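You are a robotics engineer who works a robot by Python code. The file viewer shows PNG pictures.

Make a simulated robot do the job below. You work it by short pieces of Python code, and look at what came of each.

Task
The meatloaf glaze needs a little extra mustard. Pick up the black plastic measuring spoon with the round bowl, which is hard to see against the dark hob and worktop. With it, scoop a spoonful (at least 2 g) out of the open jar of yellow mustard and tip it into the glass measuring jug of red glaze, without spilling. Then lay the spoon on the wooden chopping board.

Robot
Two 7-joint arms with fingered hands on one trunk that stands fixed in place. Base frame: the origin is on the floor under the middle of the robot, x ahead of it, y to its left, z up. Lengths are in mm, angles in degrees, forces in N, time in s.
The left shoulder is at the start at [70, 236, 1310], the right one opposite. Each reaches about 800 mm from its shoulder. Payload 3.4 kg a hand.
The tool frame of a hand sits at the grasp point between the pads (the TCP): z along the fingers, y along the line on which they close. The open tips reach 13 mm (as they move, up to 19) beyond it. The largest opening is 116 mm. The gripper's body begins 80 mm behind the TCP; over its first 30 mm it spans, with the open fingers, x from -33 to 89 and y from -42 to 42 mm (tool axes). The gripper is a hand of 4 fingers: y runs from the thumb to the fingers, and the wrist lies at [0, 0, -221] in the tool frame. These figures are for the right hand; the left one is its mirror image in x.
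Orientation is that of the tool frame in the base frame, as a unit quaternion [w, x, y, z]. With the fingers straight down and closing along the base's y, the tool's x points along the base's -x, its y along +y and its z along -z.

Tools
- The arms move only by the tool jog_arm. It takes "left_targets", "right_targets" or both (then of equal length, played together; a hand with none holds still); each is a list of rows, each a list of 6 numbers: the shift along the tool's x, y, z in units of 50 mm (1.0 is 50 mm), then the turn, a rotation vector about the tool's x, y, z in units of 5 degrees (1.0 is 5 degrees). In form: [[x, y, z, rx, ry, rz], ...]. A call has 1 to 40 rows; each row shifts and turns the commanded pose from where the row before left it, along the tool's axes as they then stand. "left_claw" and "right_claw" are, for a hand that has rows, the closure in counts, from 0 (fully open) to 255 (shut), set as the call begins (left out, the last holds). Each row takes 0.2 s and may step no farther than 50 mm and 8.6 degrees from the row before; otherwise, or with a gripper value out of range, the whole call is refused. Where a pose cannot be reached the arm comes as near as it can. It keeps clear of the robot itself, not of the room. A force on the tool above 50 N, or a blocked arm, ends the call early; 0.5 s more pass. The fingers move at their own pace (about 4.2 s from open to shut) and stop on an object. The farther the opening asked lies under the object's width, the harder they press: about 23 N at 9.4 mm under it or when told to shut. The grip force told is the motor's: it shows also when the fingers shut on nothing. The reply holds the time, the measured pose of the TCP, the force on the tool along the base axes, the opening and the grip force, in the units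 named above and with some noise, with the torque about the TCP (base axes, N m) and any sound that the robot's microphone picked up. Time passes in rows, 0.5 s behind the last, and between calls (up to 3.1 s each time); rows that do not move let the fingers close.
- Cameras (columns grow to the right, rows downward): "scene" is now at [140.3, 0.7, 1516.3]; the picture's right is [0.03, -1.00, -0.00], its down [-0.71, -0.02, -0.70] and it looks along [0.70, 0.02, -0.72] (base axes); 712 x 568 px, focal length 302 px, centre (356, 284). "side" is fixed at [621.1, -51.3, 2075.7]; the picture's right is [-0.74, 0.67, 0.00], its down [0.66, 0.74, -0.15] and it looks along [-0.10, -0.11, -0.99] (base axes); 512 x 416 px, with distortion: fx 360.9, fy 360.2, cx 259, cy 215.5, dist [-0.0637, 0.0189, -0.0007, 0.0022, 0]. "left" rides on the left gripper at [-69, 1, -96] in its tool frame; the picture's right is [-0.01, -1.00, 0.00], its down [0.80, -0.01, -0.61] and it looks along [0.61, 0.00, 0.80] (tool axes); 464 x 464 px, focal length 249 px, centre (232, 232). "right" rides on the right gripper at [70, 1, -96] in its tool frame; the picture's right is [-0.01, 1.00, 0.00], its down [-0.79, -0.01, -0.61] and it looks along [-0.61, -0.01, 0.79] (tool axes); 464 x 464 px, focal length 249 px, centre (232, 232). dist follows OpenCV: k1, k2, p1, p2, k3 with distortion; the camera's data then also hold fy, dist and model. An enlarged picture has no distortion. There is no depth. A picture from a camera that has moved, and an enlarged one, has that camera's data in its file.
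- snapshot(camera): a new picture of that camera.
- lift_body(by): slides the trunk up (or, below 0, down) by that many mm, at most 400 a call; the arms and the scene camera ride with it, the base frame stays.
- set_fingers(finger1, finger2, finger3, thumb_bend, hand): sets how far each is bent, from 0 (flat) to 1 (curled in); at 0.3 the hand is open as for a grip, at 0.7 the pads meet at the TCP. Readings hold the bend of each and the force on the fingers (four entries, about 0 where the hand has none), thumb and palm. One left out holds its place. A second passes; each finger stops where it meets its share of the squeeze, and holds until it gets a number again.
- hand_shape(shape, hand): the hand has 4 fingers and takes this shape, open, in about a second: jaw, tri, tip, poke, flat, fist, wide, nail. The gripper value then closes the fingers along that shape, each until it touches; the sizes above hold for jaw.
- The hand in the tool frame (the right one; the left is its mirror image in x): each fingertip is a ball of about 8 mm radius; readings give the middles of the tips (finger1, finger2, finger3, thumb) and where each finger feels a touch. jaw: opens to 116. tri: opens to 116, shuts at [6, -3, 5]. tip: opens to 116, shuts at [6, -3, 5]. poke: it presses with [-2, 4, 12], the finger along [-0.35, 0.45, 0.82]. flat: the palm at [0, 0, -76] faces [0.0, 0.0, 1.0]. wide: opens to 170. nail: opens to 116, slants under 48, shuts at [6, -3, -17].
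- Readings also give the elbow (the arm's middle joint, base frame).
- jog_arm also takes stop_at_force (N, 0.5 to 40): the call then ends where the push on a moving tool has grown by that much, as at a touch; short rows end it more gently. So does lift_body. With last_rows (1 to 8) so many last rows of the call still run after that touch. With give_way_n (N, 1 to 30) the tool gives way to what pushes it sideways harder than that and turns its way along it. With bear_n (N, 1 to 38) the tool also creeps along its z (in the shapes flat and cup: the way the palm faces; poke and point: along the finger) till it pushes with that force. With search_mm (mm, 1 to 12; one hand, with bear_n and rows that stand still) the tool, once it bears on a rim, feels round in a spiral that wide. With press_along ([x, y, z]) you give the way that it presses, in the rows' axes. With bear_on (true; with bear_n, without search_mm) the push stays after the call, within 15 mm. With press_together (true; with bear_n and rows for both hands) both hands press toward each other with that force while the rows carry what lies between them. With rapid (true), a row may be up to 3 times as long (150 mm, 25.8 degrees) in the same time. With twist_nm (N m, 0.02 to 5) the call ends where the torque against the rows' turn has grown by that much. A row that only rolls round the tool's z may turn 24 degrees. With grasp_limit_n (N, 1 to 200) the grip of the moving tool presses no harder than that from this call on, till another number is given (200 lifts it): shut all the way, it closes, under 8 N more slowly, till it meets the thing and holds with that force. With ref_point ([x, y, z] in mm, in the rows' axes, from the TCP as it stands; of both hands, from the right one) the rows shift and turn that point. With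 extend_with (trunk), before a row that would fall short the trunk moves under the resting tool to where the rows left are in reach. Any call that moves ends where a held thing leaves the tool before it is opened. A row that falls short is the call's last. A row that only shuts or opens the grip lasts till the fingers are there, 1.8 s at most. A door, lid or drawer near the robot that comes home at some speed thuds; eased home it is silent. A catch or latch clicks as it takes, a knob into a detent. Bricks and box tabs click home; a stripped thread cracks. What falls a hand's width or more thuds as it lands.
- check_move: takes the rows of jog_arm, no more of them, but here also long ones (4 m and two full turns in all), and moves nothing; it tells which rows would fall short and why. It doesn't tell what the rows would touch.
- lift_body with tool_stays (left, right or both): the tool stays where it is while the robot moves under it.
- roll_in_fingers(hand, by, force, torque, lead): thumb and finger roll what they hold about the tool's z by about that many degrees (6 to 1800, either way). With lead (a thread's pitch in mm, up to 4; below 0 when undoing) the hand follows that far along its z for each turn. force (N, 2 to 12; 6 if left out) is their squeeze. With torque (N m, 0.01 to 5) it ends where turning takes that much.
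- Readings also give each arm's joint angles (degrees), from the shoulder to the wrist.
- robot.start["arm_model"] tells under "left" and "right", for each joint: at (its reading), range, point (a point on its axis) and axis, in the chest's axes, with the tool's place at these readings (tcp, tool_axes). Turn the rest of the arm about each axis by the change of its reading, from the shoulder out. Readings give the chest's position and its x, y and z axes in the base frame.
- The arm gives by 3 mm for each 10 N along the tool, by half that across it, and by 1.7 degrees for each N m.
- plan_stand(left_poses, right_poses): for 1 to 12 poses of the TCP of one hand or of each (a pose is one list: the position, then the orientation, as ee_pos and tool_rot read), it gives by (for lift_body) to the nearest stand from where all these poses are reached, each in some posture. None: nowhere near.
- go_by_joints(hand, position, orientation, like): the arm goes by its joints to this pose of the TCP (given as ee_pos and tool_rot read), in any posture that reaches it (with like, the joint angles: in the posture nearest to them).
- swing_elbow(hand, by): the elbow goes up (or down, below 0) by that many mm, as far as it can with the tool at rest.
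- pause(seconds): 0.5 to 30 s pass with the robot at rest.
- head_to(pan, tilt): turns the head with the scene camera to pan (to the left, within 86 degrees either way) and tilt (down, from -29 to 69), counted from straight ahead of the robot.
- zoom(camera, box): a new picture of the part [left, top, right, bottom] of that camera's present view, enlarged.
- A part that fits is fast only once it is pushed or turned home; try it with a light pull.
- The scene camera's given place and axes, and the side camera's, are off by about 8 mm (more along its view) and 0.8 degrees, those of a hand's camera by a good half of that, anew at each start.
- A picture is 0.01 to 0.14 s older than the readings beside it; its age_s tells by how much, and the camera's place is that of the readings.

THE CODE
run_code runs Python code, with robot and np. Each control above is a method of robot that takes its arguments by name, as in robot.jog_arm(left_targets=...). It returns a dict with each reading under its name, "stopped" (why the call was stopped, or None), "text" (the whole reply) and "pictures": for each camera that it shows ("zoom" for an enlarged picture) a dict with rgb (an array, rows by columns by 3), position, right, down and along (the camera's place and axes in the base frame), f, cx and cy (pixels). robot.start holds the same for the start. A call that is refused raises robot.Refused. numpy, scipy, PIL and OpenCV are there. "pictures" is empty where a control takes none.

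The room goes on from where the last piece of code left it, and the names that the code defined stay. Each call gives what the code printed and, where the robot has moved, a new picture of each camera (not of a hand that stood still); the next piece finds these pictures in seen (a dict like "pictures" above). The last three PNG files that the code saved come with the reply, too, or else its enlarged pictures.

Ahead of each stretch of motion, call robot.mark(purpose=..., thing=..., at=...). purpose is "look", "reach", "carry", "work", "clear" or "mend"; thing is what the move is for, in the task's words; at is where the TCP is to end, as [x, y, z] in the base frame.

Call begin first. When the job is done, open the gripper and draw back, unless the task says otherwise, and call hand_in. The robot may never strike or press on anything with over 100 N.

Request:
begin()

```text
The code runs in /workdir/runs/start0.
time_s: 0.0
left_ee_pos: [405.4, 60.7, 1219.5]
left_tool_rot: [-0.001, 0.0, 1.0, 0.0]
left_force: [0.1, 0.7, 0.0]
left_torque: [0.01, -0.01, -0.02]
left_grip_width: 115.6
left_grasp_force: 0.0
left_shape: jaw
left_bend: [0.3, 0.3, 0.3, 0.3]
left_finger forces: [0.0, 0.0, 0.0, 0.0, 0.0, 0.0]
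left_fingertips: [[-18.7, 65.0, 5.3], [19.7, 65.9, 5.5], [18.9, -66.0, 4.3], [-18.8, -66.5, 5.3]]
left_joint angles: [95.6, 27.8, -72.5, 104.5, -79.7, 108.1, -11.0]
left_elbow: [326.1, 338.9, 1342.6]
right_ee_pos: [209.2, -458.9, 1166.5]
right_tool_rot: [-0.002, 0.0, 1.0, 0.001]
right_force: [-0.5, 0.5, 1.3]
right_torque: [0.03, -0.03, -0.03]
right_grip_width: 116.1
right_grasp_force: 0.2
right_shape: jaw
right_bend: [0.3, 0.3, 0.3, 0.3]
right_finger forces: [0.0, 0.0, 0.1, 0.0, 0.0, 0.1]
right_fingertips: [[19.2, 66.6, 4.7], [-18.8, 65.5, 4.5], [-18.6, -65.9, 4.4], [19.3, -66.1, 5.5]]
right_joint angles: [64.6, 139.1, -60.2, 135.8, -68.0, 84.8, 90.7]
right_elbow: [-94.0, -434.4, 1407.5]
trunk travel left (down, up): [-817.0, 123.0]
chest position: [1.8, -2.0, 1309.6]
chest axes: [[1.0, -0.0002, -0.0014], [0.0002, 1.0, 0.0011], [0.0014, -0.0011, 1.0]]
head pan, tilt: [1.5, 45.6]
at 0 s; pictures: scene, right, left, side
```

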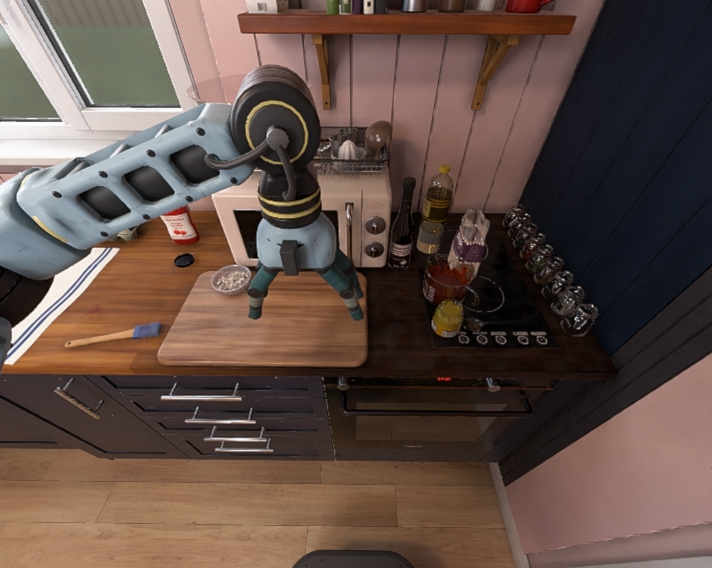

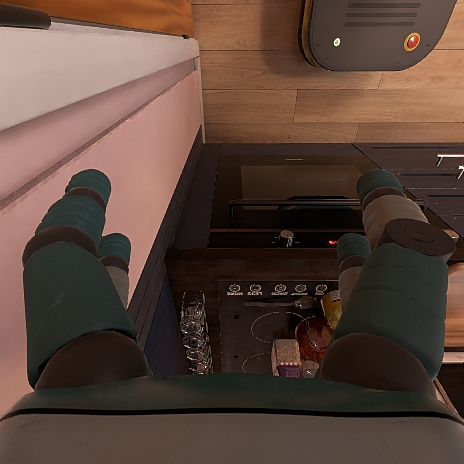

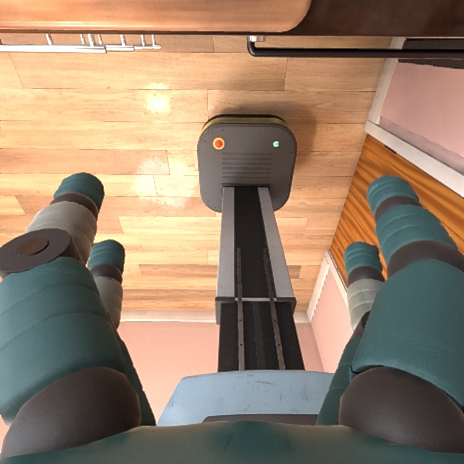

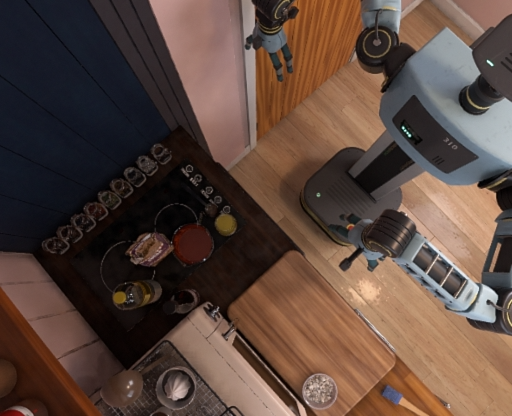

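```python
from PIL import Image
import cv2, json
print({k:v for k,v in robot.start.items() if k not in ('pictures','text')})
def save(p,name,gamma=1.0,scale=1):
    a=p['rgb'].astype(float)/255
    a=(a**gamma*255).astype(np.uint8)
    im=Image.fromarray(a)
    if scale!=1: im=im.resize((int(im.width*scale),int(im.height*scale)),Image.LANCZOS)
    im.save(name)
z1=robot.zoom(camera='scene',box=[410,240,530,360])['pictures']['zoom']
z2=robot.zoom(camera='side',box=[160,170,260,270])['pictures']['zoom']
z3=robot.zoom(camera='right',box=[230,265,350,385])['pictures']['zoom']
for z in (z1,z2,z3): print({k:v for k,v in z.items() if k!='rgb'},z['rgb'].shape)
save(z1,'a.png',0.6,1.5);save(z2,'b.png',0.6,2);save(z3,'c.png',0.6,2)
```

```text
{'stopped': None, 'time_s': 0.0, 'left_ee_pos': [405.4, 60.7, 1219.5], 'left_tool_rot': [-0.001, 0.0, 1.0, 0.0], 'left_force': [0.1, 0.7, 0.0], 'left_torque': [0.01, -0.01, -0.02], 'left_grip_width': 115.6, 'left_grasp_force': 0.0, 'left_shape': 'jaw', 'left_bend': [0.3, 0.3, 0.3, 0.3], 'left_finger forces': [0.0, 0.0, 0.0, 0.0, 0.0, 0.0], 'left_fingertips': [[-18.7, 65.0, 5.3], [19.7, 65.9, 5.5], [18.9, -66.0, 4.3], [-18.8, -66.5, 5.3]], 'left_joint angles': [95.6, 27.8, -72.5, 104.5, -79.7, 108.1, -11.0], 'left_elbow': [326.1, 338.9, 1342.6], 'right_ee_pos': [209.2, -458.9, 1166.5], 'right_tool_rot': [-0.002, 0.0, 1.0, 0.001], 'right_force': [-0.5, 0.5, 1.3], 'right_torque': [0.03, -0.03, -0.03], 'right_grip_width': 116.1, 'right_grasp_force': 0.2, 'right_shape': 'jaw', 'right_bend': [0.3, 0.3, 0.3, 0.3], 'right_finger forces': [0.0, 0.0, 0.1, 0.0, 0.0, 0.1], 'right_fingertips': [[19.2, 66.6, 4.7], [-18.8, 65.5, 4.5], [-18.6, -65.9, 4.4], [19.3, -66.1, 5.5]], 'right_joint angles': [64.6, 139.1, -60.2, 135.8, -68.0, 84.8, 90.7], 'right_elbow':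 [-94.0, -434.4, 1407.5], 'trunk travel left (down, up)': [-817.0, 123.0], 'chest position': [1.8, -2.0, 1309.6], 'chest axes': [[1.0, -0.0002, -0.0014], [0.0002, 1.0, 0.0011], [0.0014, -0.0011, 1.0]], 'head pan, tilt': [1.5, 45.6], 'arm_model': {'left': {'at': [95.64, 27.8, -72.46, 104.45, -79.73, 108.08, -10.95], 'range': [[-66.0, 170.0], [-23.0, 147.0], [-147.0, 147.0], [2.0, 144.0], [-164.0, 164.0], [-115.0, 115.0], [-172.0, 172.0]], 'point': [[68.1, 170.6, 0.0], [68.1, 237.5, -0.1], [140.3, 275.8, 7.1], [320.7, 340.9, 33.8], [365.5, 257.2, 69.0], [402.6, 64.7, 133.5], [402.7, 64.6, 78.5]], 'axis': [[0.0, -1.0, 0.0011], [-0.0997, 0.0011, 0.995], [-0.8802, -0.4665, -0.0877], [0.2349, -0.2675, -0.9345], [-0.1798, 0.9328, -0.3123], [0.9818, 0.1898, 0.0016], [-0.002, 0.0017, 1.0]], 'slides': [False, False, False, False, False, False, False], 'tcp': [403.0, 64.4, -87.9], 'tool_axes': [[-1.0, 0.0002, -0.002], [0.0002, 1.0, -0.0017], [0.002, -0.0017, -1.0]]}, 'right': {'at': [64.59, 139.15, -60.17, 135.83, -67.98, 84.84, 90.69], 'range': [[-66.0, 170.0], [-23.0, 147.0], [-147.0, 147.0], [2.0, 144.0], [-164.0, 164.0], [-115.0, 115.0], [-172.0, 172.0]], 'point': [[68.1, -167.8, 0.4], [68.1, -234.7, 0.4], [12.0, -288.3, 27.1], [-98.1, -432.3, 95.1], [-0.1, -457.7, 97.3], [205.5, -455.2, 79.1], [205.6, -455.3, 24.1]], 'axis': [[0.0, -1.0, 0.0011], [-0.4278, -0.001, -0.9039], [-0.6837, -0.6538, 0.3243], [0.0771, 0.3772, 0.9229], [0.996, 0.0119, -0.0881], [-0.0121, 0.9999, -0.0014], [0.0019, -0.0014, -1.0]], 'slides': [False, False, False, False, False, False, False], 'tcp': [205.9, -455.5, -142.3], 'tool_axes': [[-1.0, 0.0, -0.0019], [0.0, 1.0, -0.0014], [0.0019, -0.0014, -1.0]]}}}
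{'position': array([1.4030e+02, 7.0000e-01, 1.5163e+03]), 'right': array([ 0.0257, -0.9997, -0.0011]), 'down': array([-0.715 , -0.0176, -0.6989]), 'along': array([ 0.6987,  0.0187, -0.7152]), 'f': 1431.5, 'cx': -183.6, 'cy': 208.3, 'age_s': 0.09} (568, 712, 3)
{'position': array([ 621.1,  -51.3, 2075.7]), 'right': array([-0.7443,  0.6679,  0.    ]), 'down': array([ 0.6603,  0.7359, -0.1498]), 'along': array([-0.1001, -0.1115, -0.9887]), 'f': 1487.4, 'cx': 459.6, 'cy': 189.1, 'age_s': 0.117} (416, 512, 3)
{'position': array([ 140.2, -458.7, 1262.1]), 'right': array([0.011 , 1.    , 0.0011]), 'down': array([ 0.7952, -0.0095,  0.6063]), 'along': array([ 0.6063, -0.0058, -0.7952]), 'f': 963.4, 'cx': 7.7, 'cy': -127.6, 'age_s': 0.101} (464, 464, 3)
at 0 s; pictures: a.png, b.png, c.png
```

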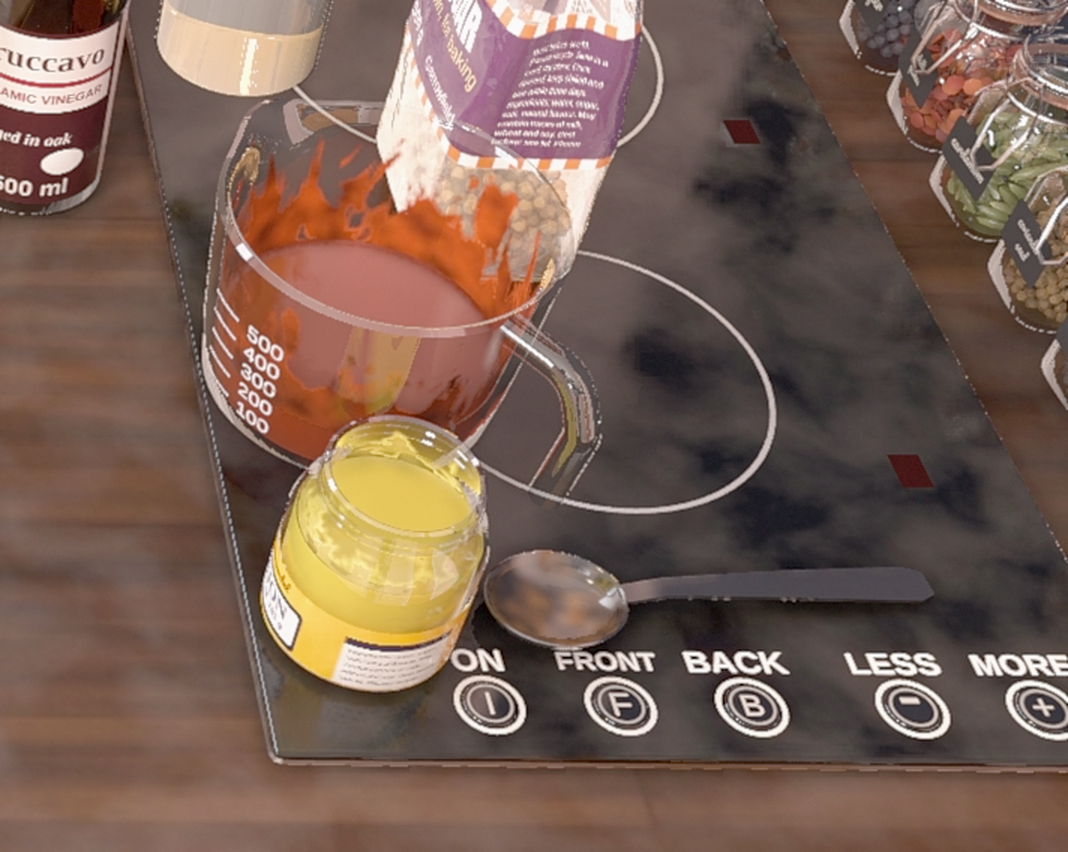

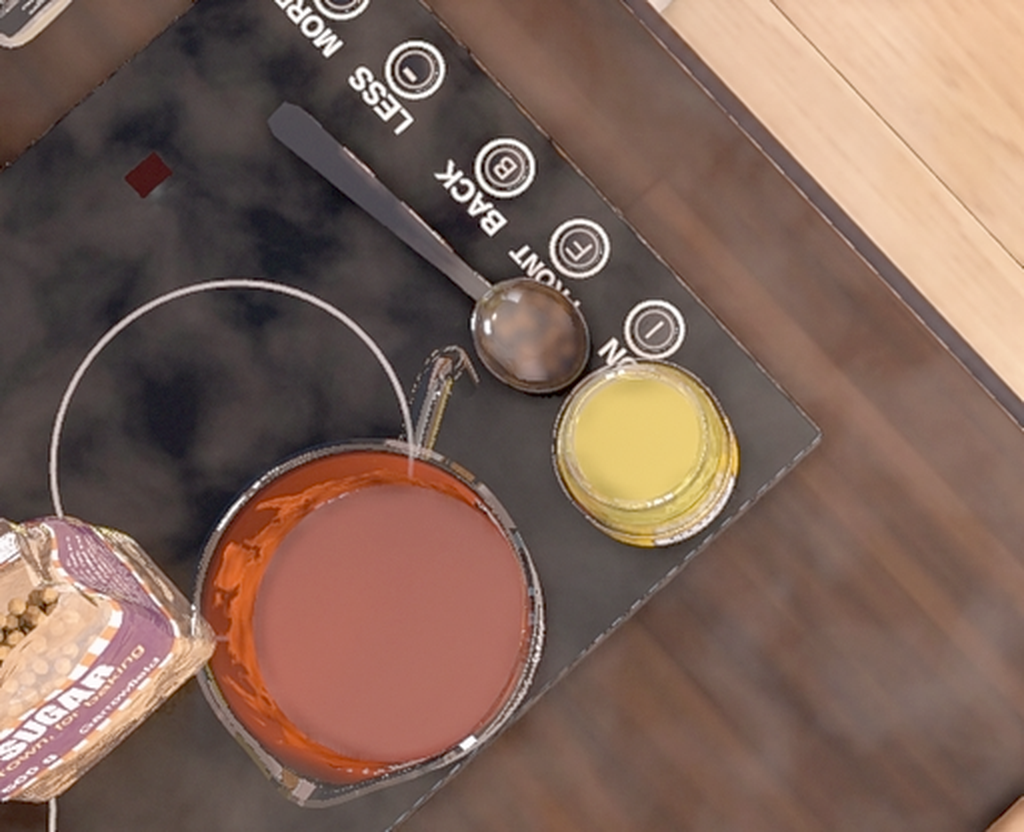

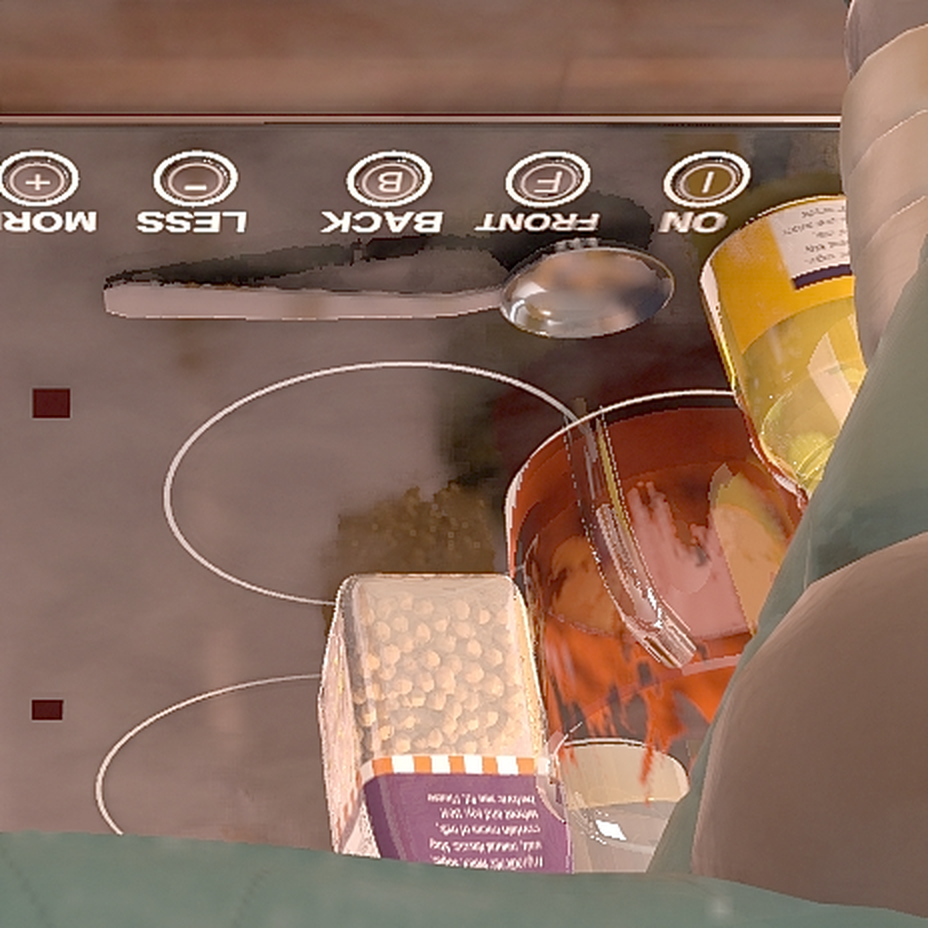

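```python
za=robot.zoom(camera='scene',box=[350,170,630,394])['pictures']['zoom']
zb=robot.zoom(camera='side',box=[20,110,330,380])['pictures']['zoom']
zc=robot.zoom(camera='scene',box=[0,160,380,400])['pictures']['zoom']
save(za,'a.png',0.55,1.7);save(zb,'b.png',0.55,2.3);save(zc,'c.png',0.7,1.7)
```

```text
at 0 s; pictures: a.png, b.png, c.png
```

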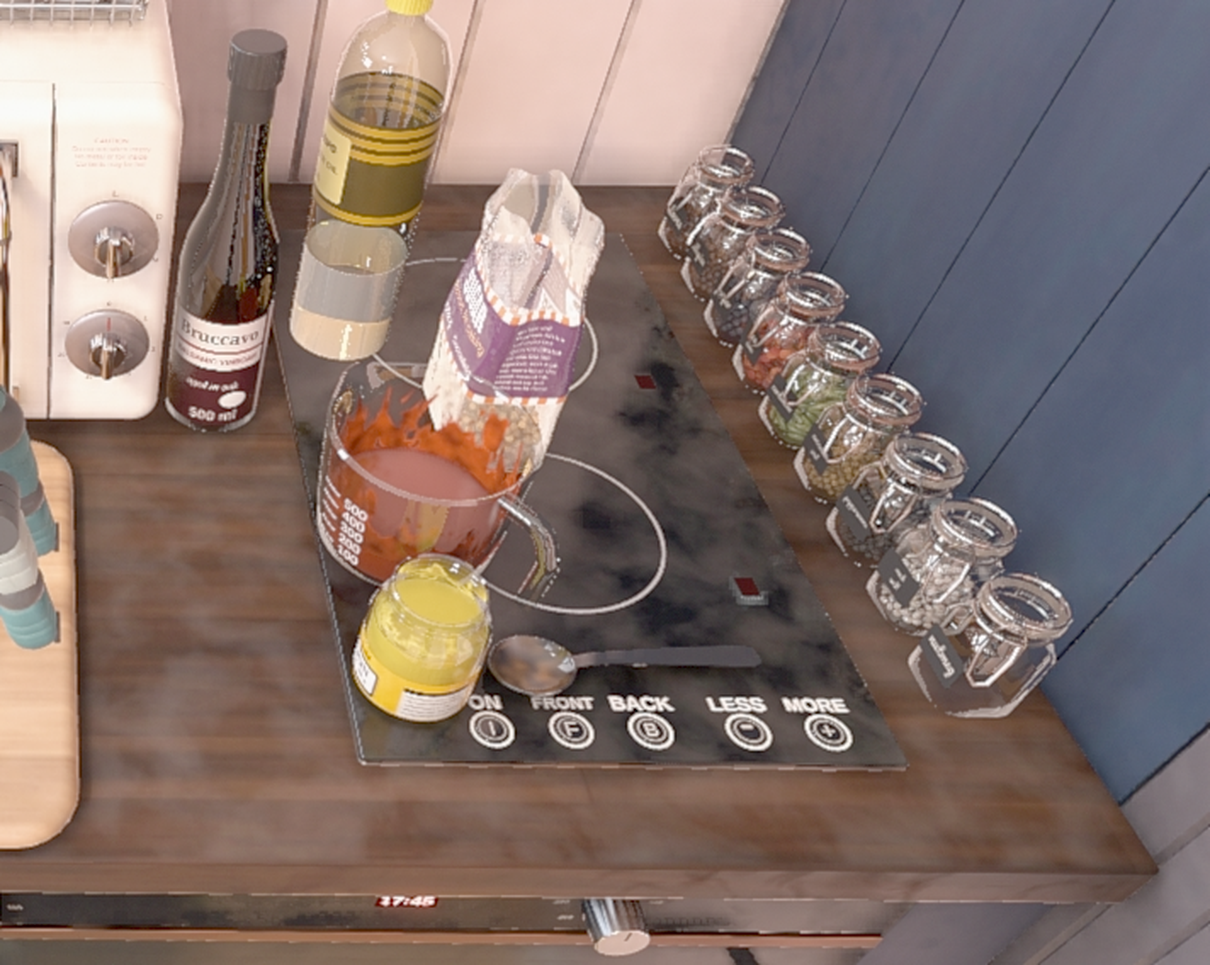

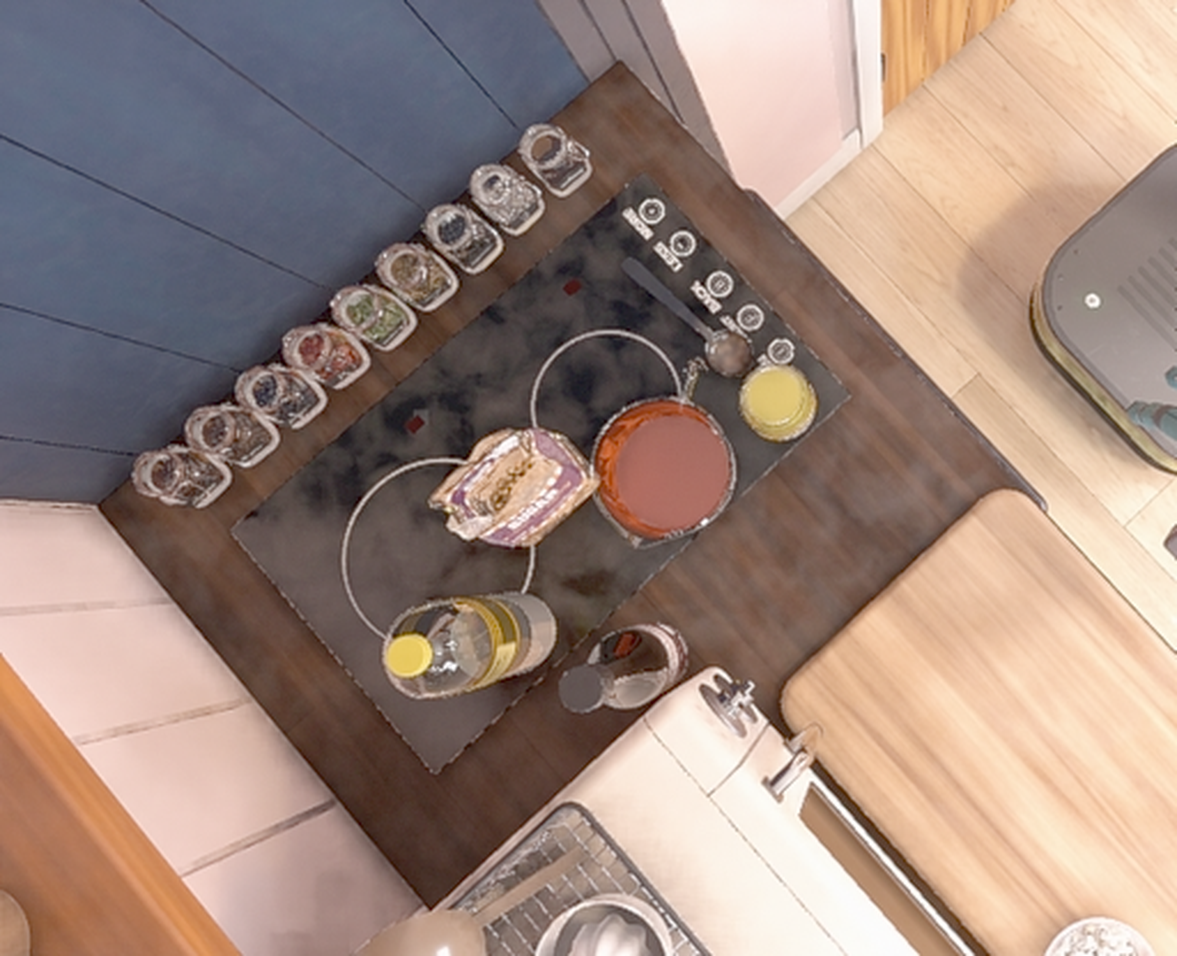

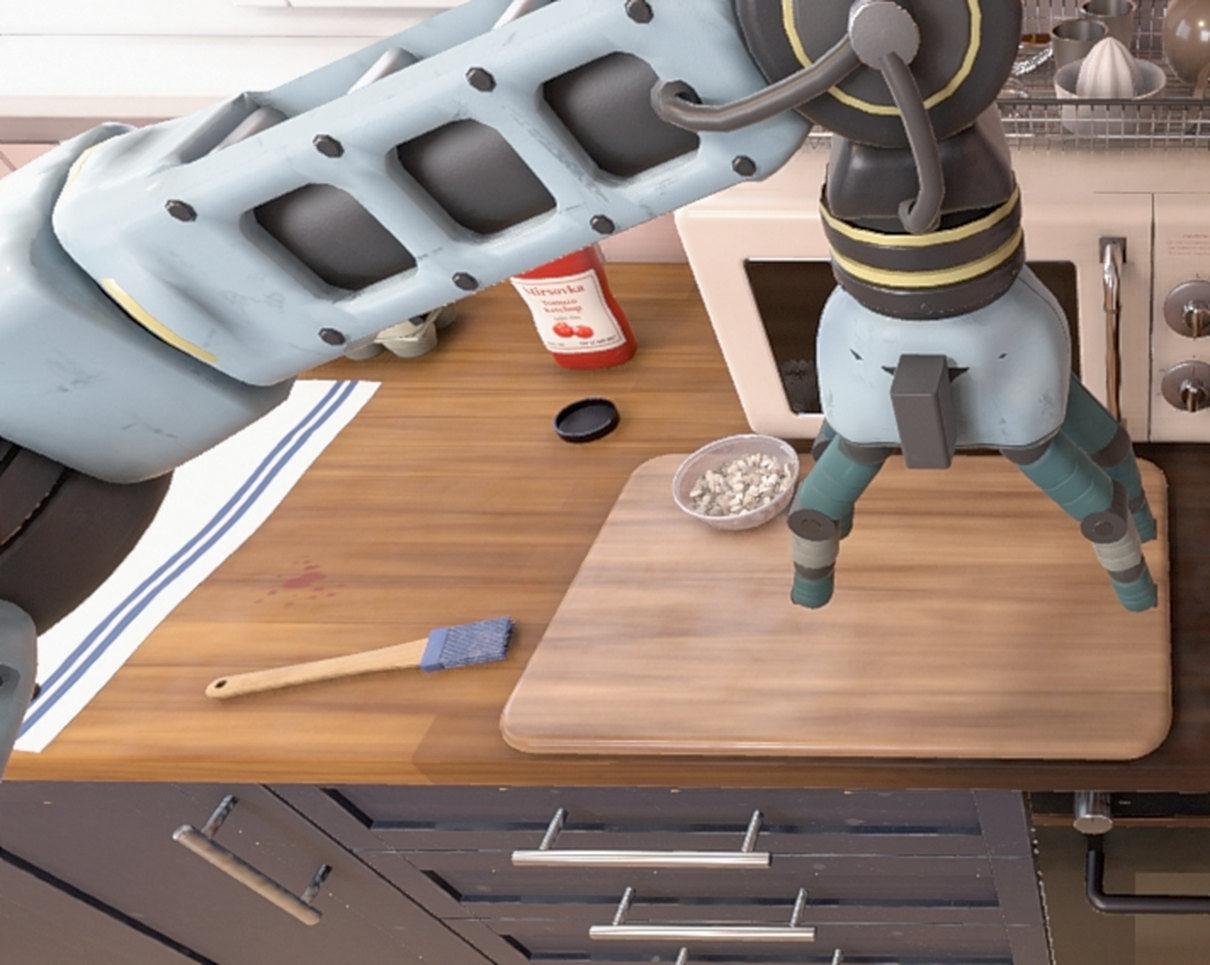

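```python
from scipy.optimize import least_squares
from scipy.spatial.transform import Rotation as Rot
def ray(p,u,v,s=1):
    u=(u+0.0)/s; v=(v+0.0)/s
    d=np.array(p['along'])+np.array(p['right'])*(u-p['cx'])/p['f']+np.array(p['down'])*(v-p['cy'])/p['f']
    return np.array(p['position'],float),d/np.linalg.norm(d)
def tri(rs):
    A=np.zeros((3,3));b=np.zeros(3)
    for o,d in rs:
        M=np.eye(3)-np.outer(d,d);A+=M;b+=M@o
    x=np.linalg.solve(A,b)
    return x,[round(float(np.linalg.norm(np.cross(x-o,d))),1) for o,d in rs]
obs={'ON':[(489,706),(654,329),(707,179)],'F':[(621,706),(579,248),(548,179)],'B':[(752,707),(505,168),(389,179)],'L':[(912,709),(415,70),(195,179)],
'r1':[(910,471),(149,175),(51,403)],'r2':[(741,131),None,(47,710)],'c':[(275,759),(821,435),None]}
Z=[z1,z2,z3];S=[1.5,2,2]
for k,o in obs.items():
    rs=[ray(Z[i],*o[i],S[i]) for i in range(3) if o[i]]
    print(k,np.round(tri(rs)[0],1),tri(rs)[1])
s1=robot.zoom(camera='scene',box=[455,295,535,359])['pictures']['zoom']
s2=robot.zoom(camera='side',box=[168,172,232,224])['pictures']['zoom']
s3=robot.zoom(camera='right',box=[240,262,320,342])['pictures']['zoom']
save(s1,'a.png',0.55,1.7);save(s2,'b.png',0.55,2.3);save(s3,'c.png',0.55,2.5)
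```

```text
ON [ 570.4 -262.5  895.6] [12.1, 8.3, 6.7]
F [ 571.3 -308.   895. ] [11.6, 8.2, 6.2]
B [ 572.2 -353.4  894.2] [11.4, 8.1, 5.9]
L [ 573.  -409.1  893.1] [11.3, 8.3, 5.6]
r1 [ 682.2 -448.9  892.3] [12.4, 7.7, 6.9]
r2 [ 901.9 -449.3  879.4] [10.4, 10.4]
c [ 547.6 -185.7  884.4] [9.3, 9.3]
at 0 s; pictures: a.png, b.png, c.png
```

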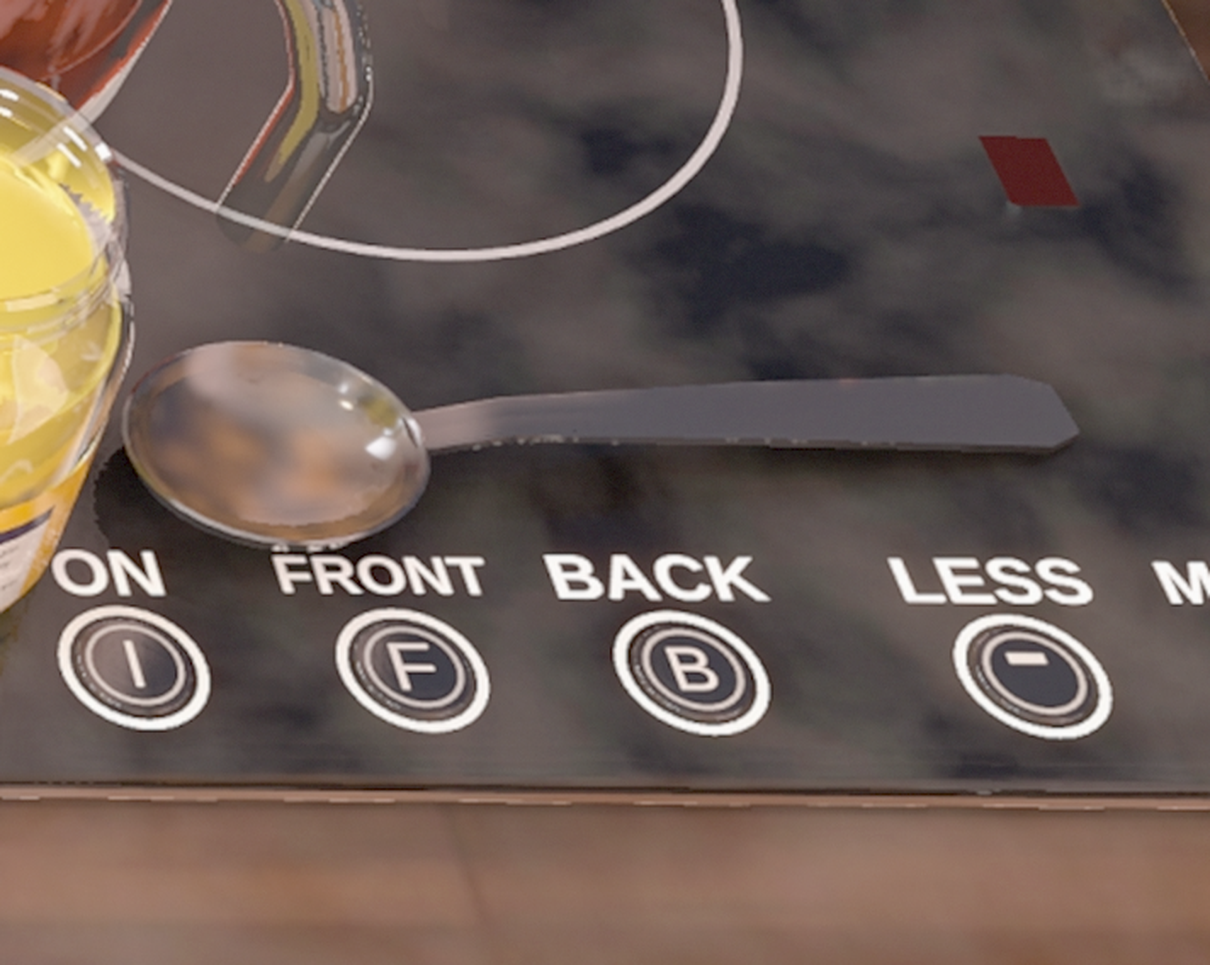

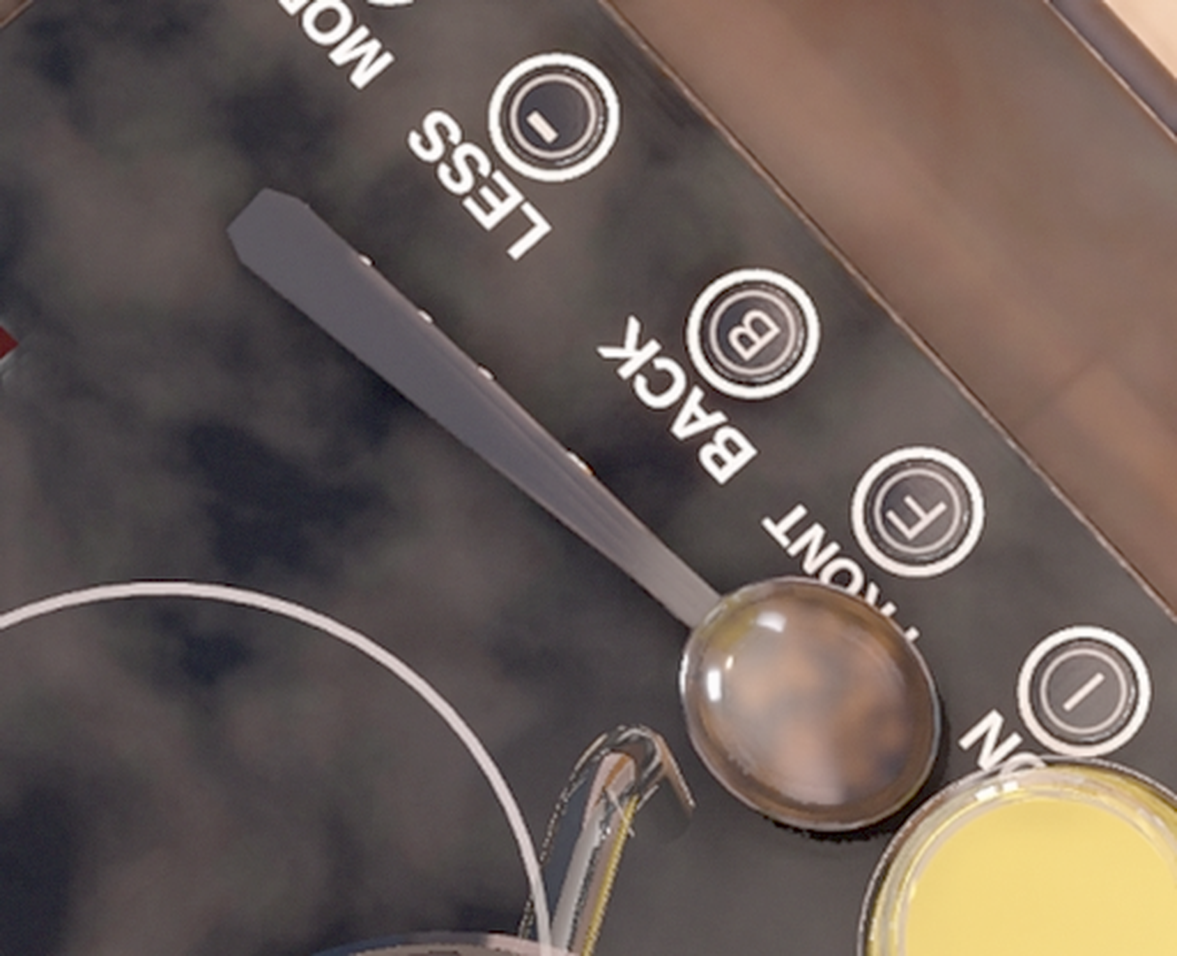

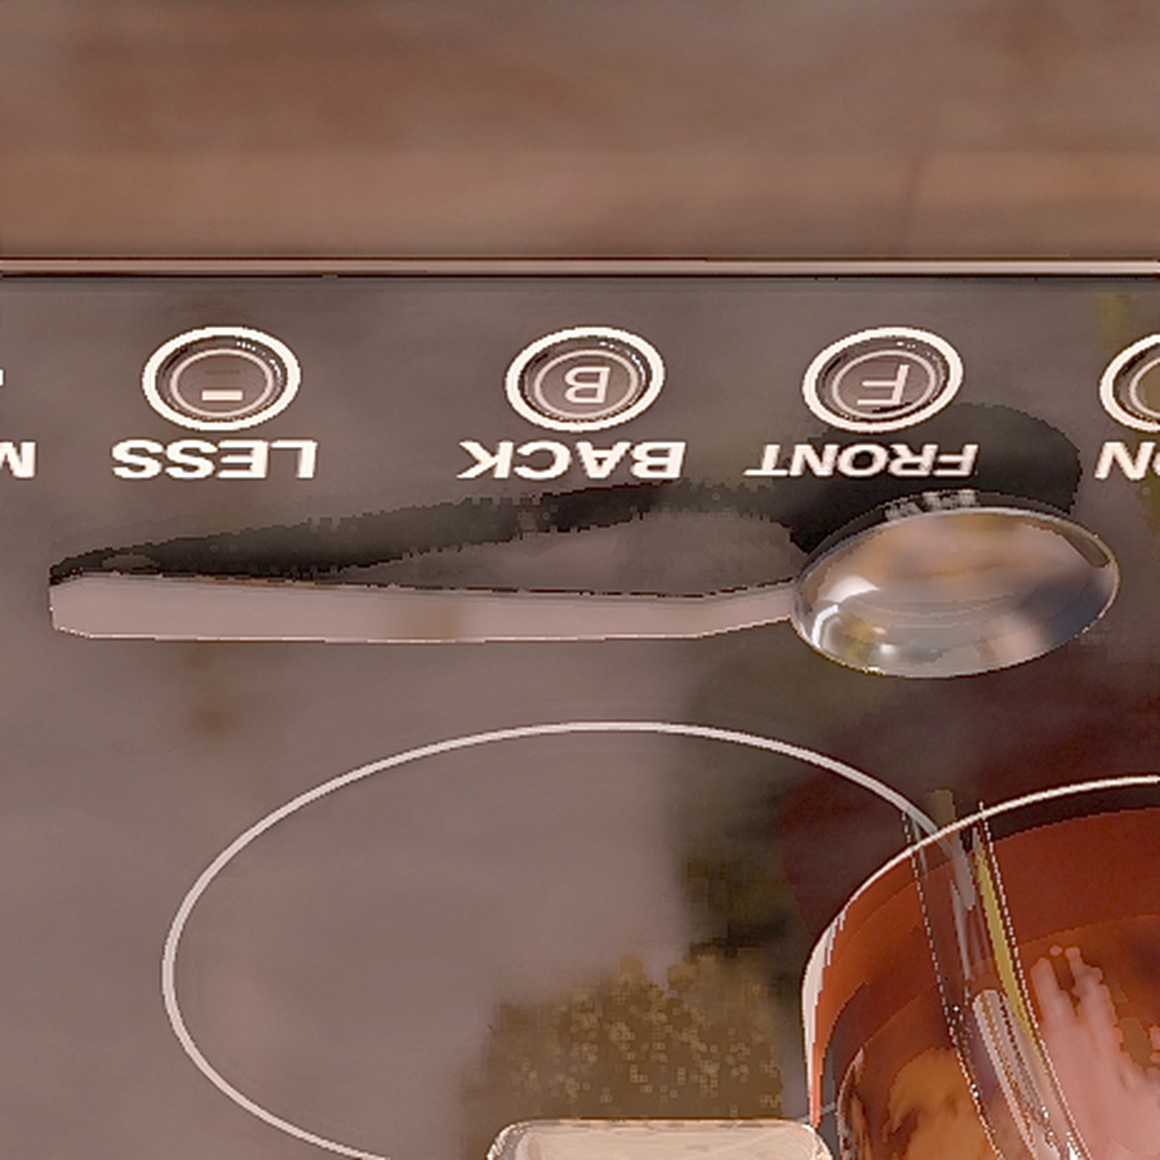

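```python
t1=robot.zoom(camera='scene',box=[240,250,380,362])['pictures']['zoom']
t2=robot.zoom(camera='side',box=[230,10,330,91])['pictures']['zoom']
t3=robot.zoom(camera='side',box=[315,195,415,276])['pictures']['zoom']
def Rq(q): return Rot.from_quat([q[1],q[2],q[3],q[0]]).as_matrix()
def proj(p,X,s=1):
    d=np.array(X)-np.array(p['position']);z=d@np.array(p['along'])
    return np.array([(d@np.array(p['right'])/z*p['f']+p['cx'])*s,(d@np.array(p['down'])/z*p['f']+p['cy'])*s])
st=robot.start
tipsW={h:[np.array(st[h+'_ee_pos'])+Rq(st[h+'_tool_rot'])@np.array(t) for t in st[h+'_fingertips']] for h in('left','right')}
def draw(p,name,pts,gamma=0.7,s=2,r=4):
    a=((p['rgb']/255.)**gamma*255).astype(np.uint8)
    a=cv2.resize(a,None,fx=s,fy=s,interpolation=cv2.INTER_CUBIC)
    for X in pts:
        u=proj(p,X,s)
        if np.all(np.abs(u)<1e4): cv2.circle(a,(int(round(u[0])),int(round(u[1]))),r,(255,0,0),1)
    Image.fromarray(a).save(name)
draw(t1,'a.png',tipsW['left'],s=1.6);draw(t2,'b.png',tipsW['right']);draw(t3,'c.png',tipsW['left'])
print([proj(t1,X,1.6) for X in tipsW['left']]);print([proj(t2,X,2) for X in tipsW['right']]);print([proj(t3,X,2) for X in tipsW['left']])
```

```text
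[array([251.90744415, 311.4933019 ]), array([192.68515471, 487.14304709]), array([1023.08736189,  494.41872918]), array([1026.54694695,  324.9838586 ])]
[array([640.22946191, 628.5927649 ]), array([536.22278624, 711.19261765]), array([219.61416689, 385.43342483]), array([319.89816962, 304.39636016])]
[array([565.96678136, 762.91084438]), array([684.97181517, 655.47094038]), array([294.24067614, 243.61458051]), array([177.62144085, 347.39683445])]
at 0 s; pictures: a.png, b.png, c.png
```

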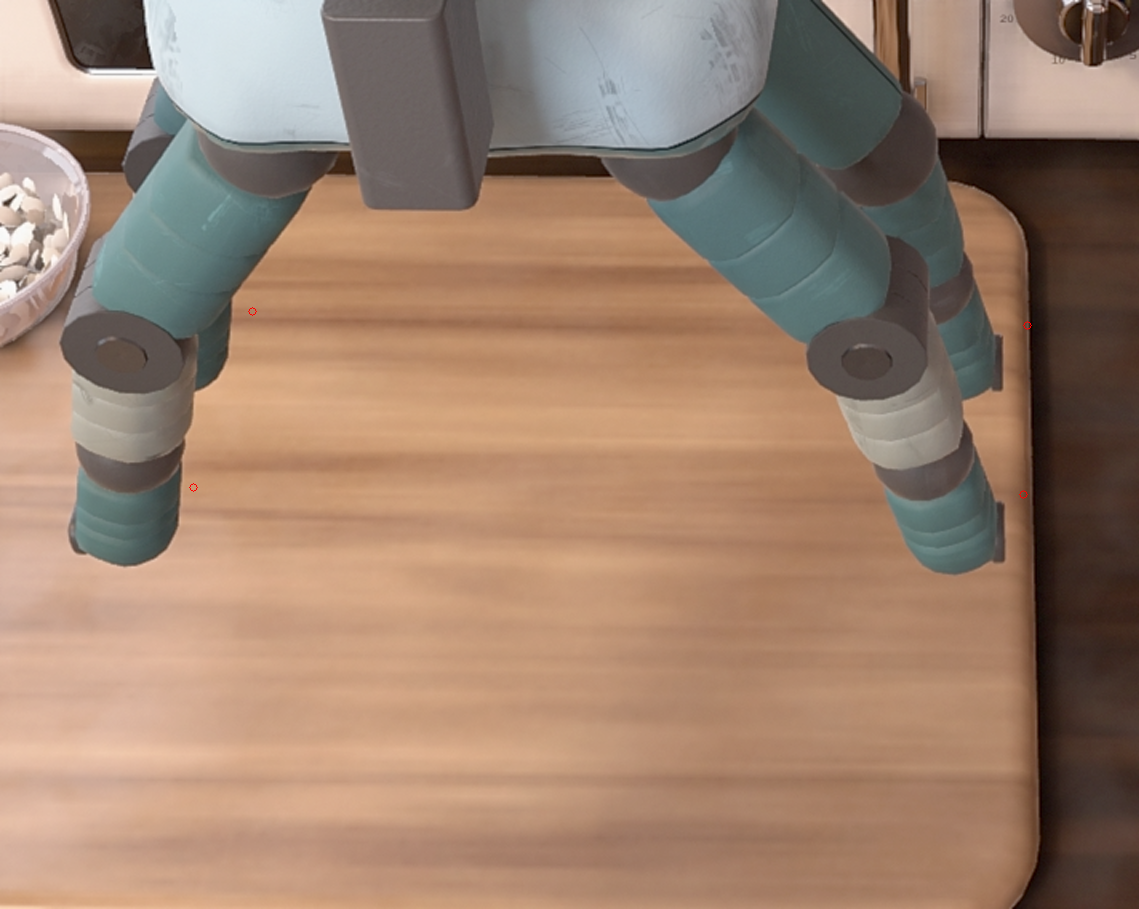

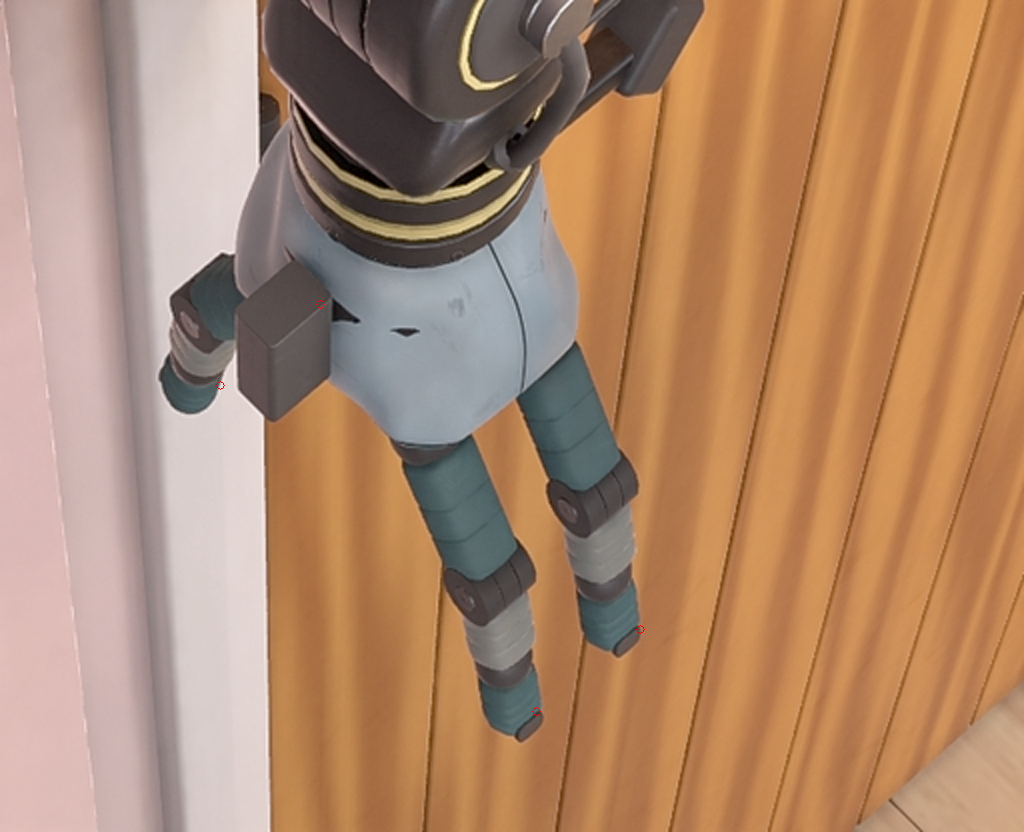

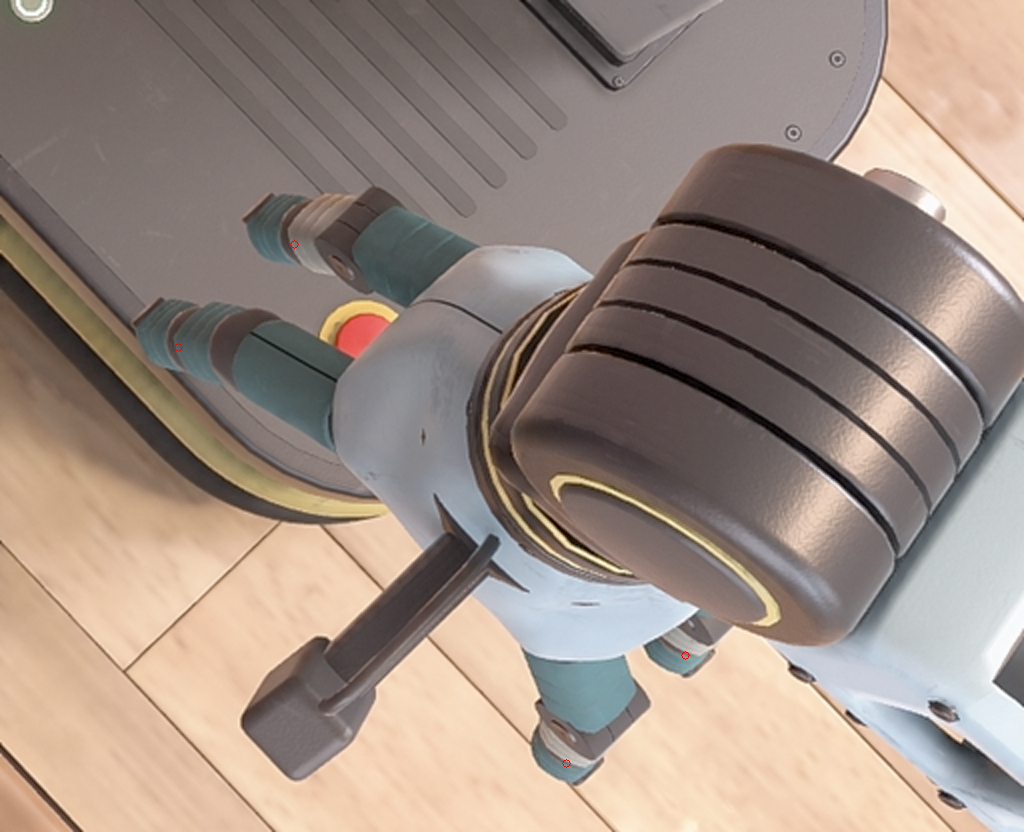

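```python
for p in (z1,za,zc,s1,t1): p['cam']='scene'
for p in (z2,zb,s2,t2,t3): p['cam']='side'
for p in (z3,s3): p['cam']='right'
CAL={'scene':np.zeros(6),'side':np.zeros(6),'right':np.zeros(6)}
def cor(p,cal=None):
    cal=cal or CAL
    e=cal[p['cam']]
    R=np.array([p['right'],p['down'],p['along']],float).T
    u,_,vt=np.linalg.svd(R);R=u@vt
    R2=R@Rot.from_rotvec(np.radians(e[3:])).as_matrix()
    q=dict(p);q['position']=np.array(p['position'])+R@e[:3];q['right'],q['down'],q['along']=R2.T
    return q
O=[] # name,pic,scale,uv,sigma(px in scaled)
for k,o in obs.items():
    for i in range(3):
        if o[i]: O.append((k,Z[i],S[i],o[i],1.5))
O+=[('ON',s1,1.7,(134,667),1.5),('F',s1,1.7,(413,670),1.5),('B',s1,1.7,(692,673),1.5),('L',s1,1.7,(1032,677),1.5),('r1',s1,1.7,(1029,171),2)]
O+=[('ON',s2,2.3,(1084,691),1.5),('F',s2,2.3,(918,512),1.5),('B',s2,2.3,(753,333),1.5),('L',s2,2.3,(554,117),1.5)]
O+=[('F',s3,2.5,(883,380),1.5),('B',s3,2.5,(585,380),1.5),('L',s3,2.5,(221,379),1.5),('M',z3,2,(36,179),1.5)]
O+=[('M',za,1.7,(828,732),1.5),('M',zb,2.3,(652,210),1.5),('c2',za,1.7,(906,766),2),('c2',zb,2.3,(642,173),2),('c3',za,1.7,(621,234),2),('c3',zb,2.3,(231,529),2),('r2',zb,2.3,(415,424),1.5)]
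K=[(tipsW['left'][1],t1,1.6,(127,520),6),(tipsW['left'][2],t1,1.6,(952,528),6),(tipsW['left'][3],t1,1.6,(960,355),8),(tipsW['left'][0],t1,1.6,(187,346),8),
(tipsW['right'][0],t2,2,(611,627),5),(tipsW['right'][1],t2,2,(511,709),5),(tipsW['right'][2],t2,2,(189,388),5),
(tipsW['left'][0],t3,2,(563,755),7),(tipsW['left'][1],t3,2,(678,647),7),(tipsW['left'][2],t3,2,(277,229),6),(tipsW['left'][3],t3,2,(167,335),6)]
def bundle():
    names=sorted({o[0] for o in O});cams=list(CAL)
    def unpack(x):
        cal={c:x[6*i:6*i+6] for i,c in enumerate(cams)};h=x[18]
        P={n:np.array([x[19+2*i],x[20+2*i],h]) for i,n in enumerate(names)}
        return cal,h,P
    def res(x):
        cal,h,P=unpack(x);r=[]
        for n,p,s,uv,sg in O: r+=list((proj(cor(p,cal),P[n],s)-uv)/sg)
        for X,p,s,uv,sg in K: r+=list((proj(cor(p,cal),X,s)-uv)/sg)
        for c in cams:
            k=0.55 if c=='right' else 1
            r+=list(cal[c]/(k*np.array([4.5,4.5,8,.5,.5,.5])))
        return np.array(r)
    x0=np.r_[np.zeros(18),890,np.tile([600,-300],len(names))]
    sol=least_squares(res,x0)
    cov=np.linalg.inv(sol.jac.T@sol.jac)
    return unpack(sol.x),sol,np.sqrt(np.diag(cov))
(cal,H,P),sol,sd=bundle()
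np.set_printoptions(precision=2,suppress=True,linewidth=150)
print(cal,H,P,sol.cost,sd[18:22]);print(sol.fun)
CAL.update(cal)
```

```text
{'scene': array([ 5.22, -2.67, -3.89,  0.36,  0.9 ,  0.35]), 'side': array([-0.65, -0.46, -0.53, -0.04,  0.24,  0.6 ]), 'right': array([-0.27, -1.28, -3.95,  0.08,  0.05, -0.52])} 904.6330474022411 {'B': array([ 564.73, -356.01,  904.63]), 'F': array([ 564.64, -311.07,  904.63]), 'L': array([ 564.77, -410.86,  904.63]), 'M': array([ 564.97, -455.88,  904.63]), 'ON': array([ 564.42, -266.12,  904.63]), 'c': array([ 542.84, -189.22,  904.63]), 'c2': array([ 544.96, -490.77,  904.63]), 'c3': array([1059.87, -491.38,  904.63]), 'r1': array([ 672.28, -450.78,  904.63]), 'r2': array([ 869.71, -450.6 ,  904.63])} 17.909247264234192 [2.28 1.3  1.39 1.3 ]
[ 0.55 -0.71  0.15  0.33  0.45 -0.17 -0.05 -0.02  0.07  0.21  0.14  0.09  0.08  0.21 -0.11 -0.26  0.03  0.16  0.23  0.09  0.1  -0.09  0.02  0.13
  0.26  0.13 -0.52 -0.42 -0.04 -0.03  0.18 -0.07  0.22  0.06  0.71 -1.91  1.87 -0.61  0.1   0.72 -0.17  0.2  -0.33  0.09 -0.02  0.01 -0.58  0.2
 -0.42  0.34 -0.56 -0.06 -0.1   0.23  0.29  0.07  0.02 -0.41 -0.27 -0.28 -0.13  0.33 -0.06  0.36  0.3   0.65  0.26  0.83  0.42 -0.93  1.29 -0.15
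 -0.44 -0.59  0.05 -0.73 -0.08 -0.14 -0.21  0.53  0.05 -0.64 -0.39  0.03 -0.14  0.1   0.31 -0.39 -0.3  -0.09  0.12 -0.5  -0.86 -0.83 -0.5  -0.9
  0.62  0.8  -0.25  0.61  1.16 -0.59 -0.49  0.71  1.81  0.7  -0.14 -0.1  -0.07 -0.09  0.47  1.2  -0.11 -0.52 -0.9   0.29  0.18 -1.89]
at 0 s; pictures: none, as the robot has not moved
```

```python
def T(*a):
    x,e=tri([ray(cor(p),u[0],u[1],s) for p,s,u in a]);return np.round(x,1),e
def onz(p,s,u,z):
    o,d=ray(cor(p),u[0],u[1],s);return o+d*(z-o[2])/d[2]
sp={'endfar':[(1046,386),(228,232),(54,625)],'endnear':[(1079,433),(268,187),(51,587)],'widefar':[(1003,375),(241,262),(92,636)],'widenear':[(1047,449),(307,205),(88,576)],
'jfar':[(413,411),(695,627),(793,619)],'jnear':[(428,449),(721,596),(797,583)],'tip':[(126,440),(912,790),(1118,578)]}
for k,v in sp.items(): print(k,T((s1,1.7,v[0]),(s2,2.3,v[1]),(s3,2.5,v[2])))
print('bendfar',T((s1,1.7,(500,397)),(s3,2.5,(703,636))));print('bendnear',T((s1,1.7,(520,438)),(s3,2.5,(706,597))))
j1=robot.zoom(camera='scene',box=[418,292,478,340])['pictures']['zoom'];j1['cam']='scene'
j2=robot.zoom(camera='side',box=[200,203,252,245])['pictures']['zoom'];j2['cam']='side'
j3=robot.zoom(camera='scene',box=[402,245,492,317])['pictures']['zoom'];j3['cam']='scene'
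save(j1,'a.png',0.8,1.6);save(j2,'b.png',0.8,2);save(j3,'c.png',0.7,1.6)
print(j1['f'],j2['f'])
```

```text
endfar (array([ 622.8, -434.5,  906.1]), [0.1, 0.2, 0.1])
endnear (array([ 611.9, -435.5,  907.2]), [0.3, 0.0, 0.2])
widefar (array([ 624.9, -428.3,  906.5]), [0.3, 0.2, 0.2])
widenear (array([ 609. , -429. ,  906.8]), [0.2, 0.8, 0.6])
jfar (array([ 608.5, -320.1,  915.5]), [0.3, 0.3, 0.2])
jnear (array([ 601.2, -320.9,  914.6]), [0.3, 0.3, 0.5])
tip (array([ 600.1, -271.2,  915.4]), [1.7, 0.8, 1.2])
bendfar (array([ 610.1, -334.5,  917.5]), [0.2, 0.2])
bendnear (array([ 601.5, -335.2,  917.1]), [0.6, 0.6])
3578.7 3538.4
at 0 s; pictures: a.png, b.png, c.png
```

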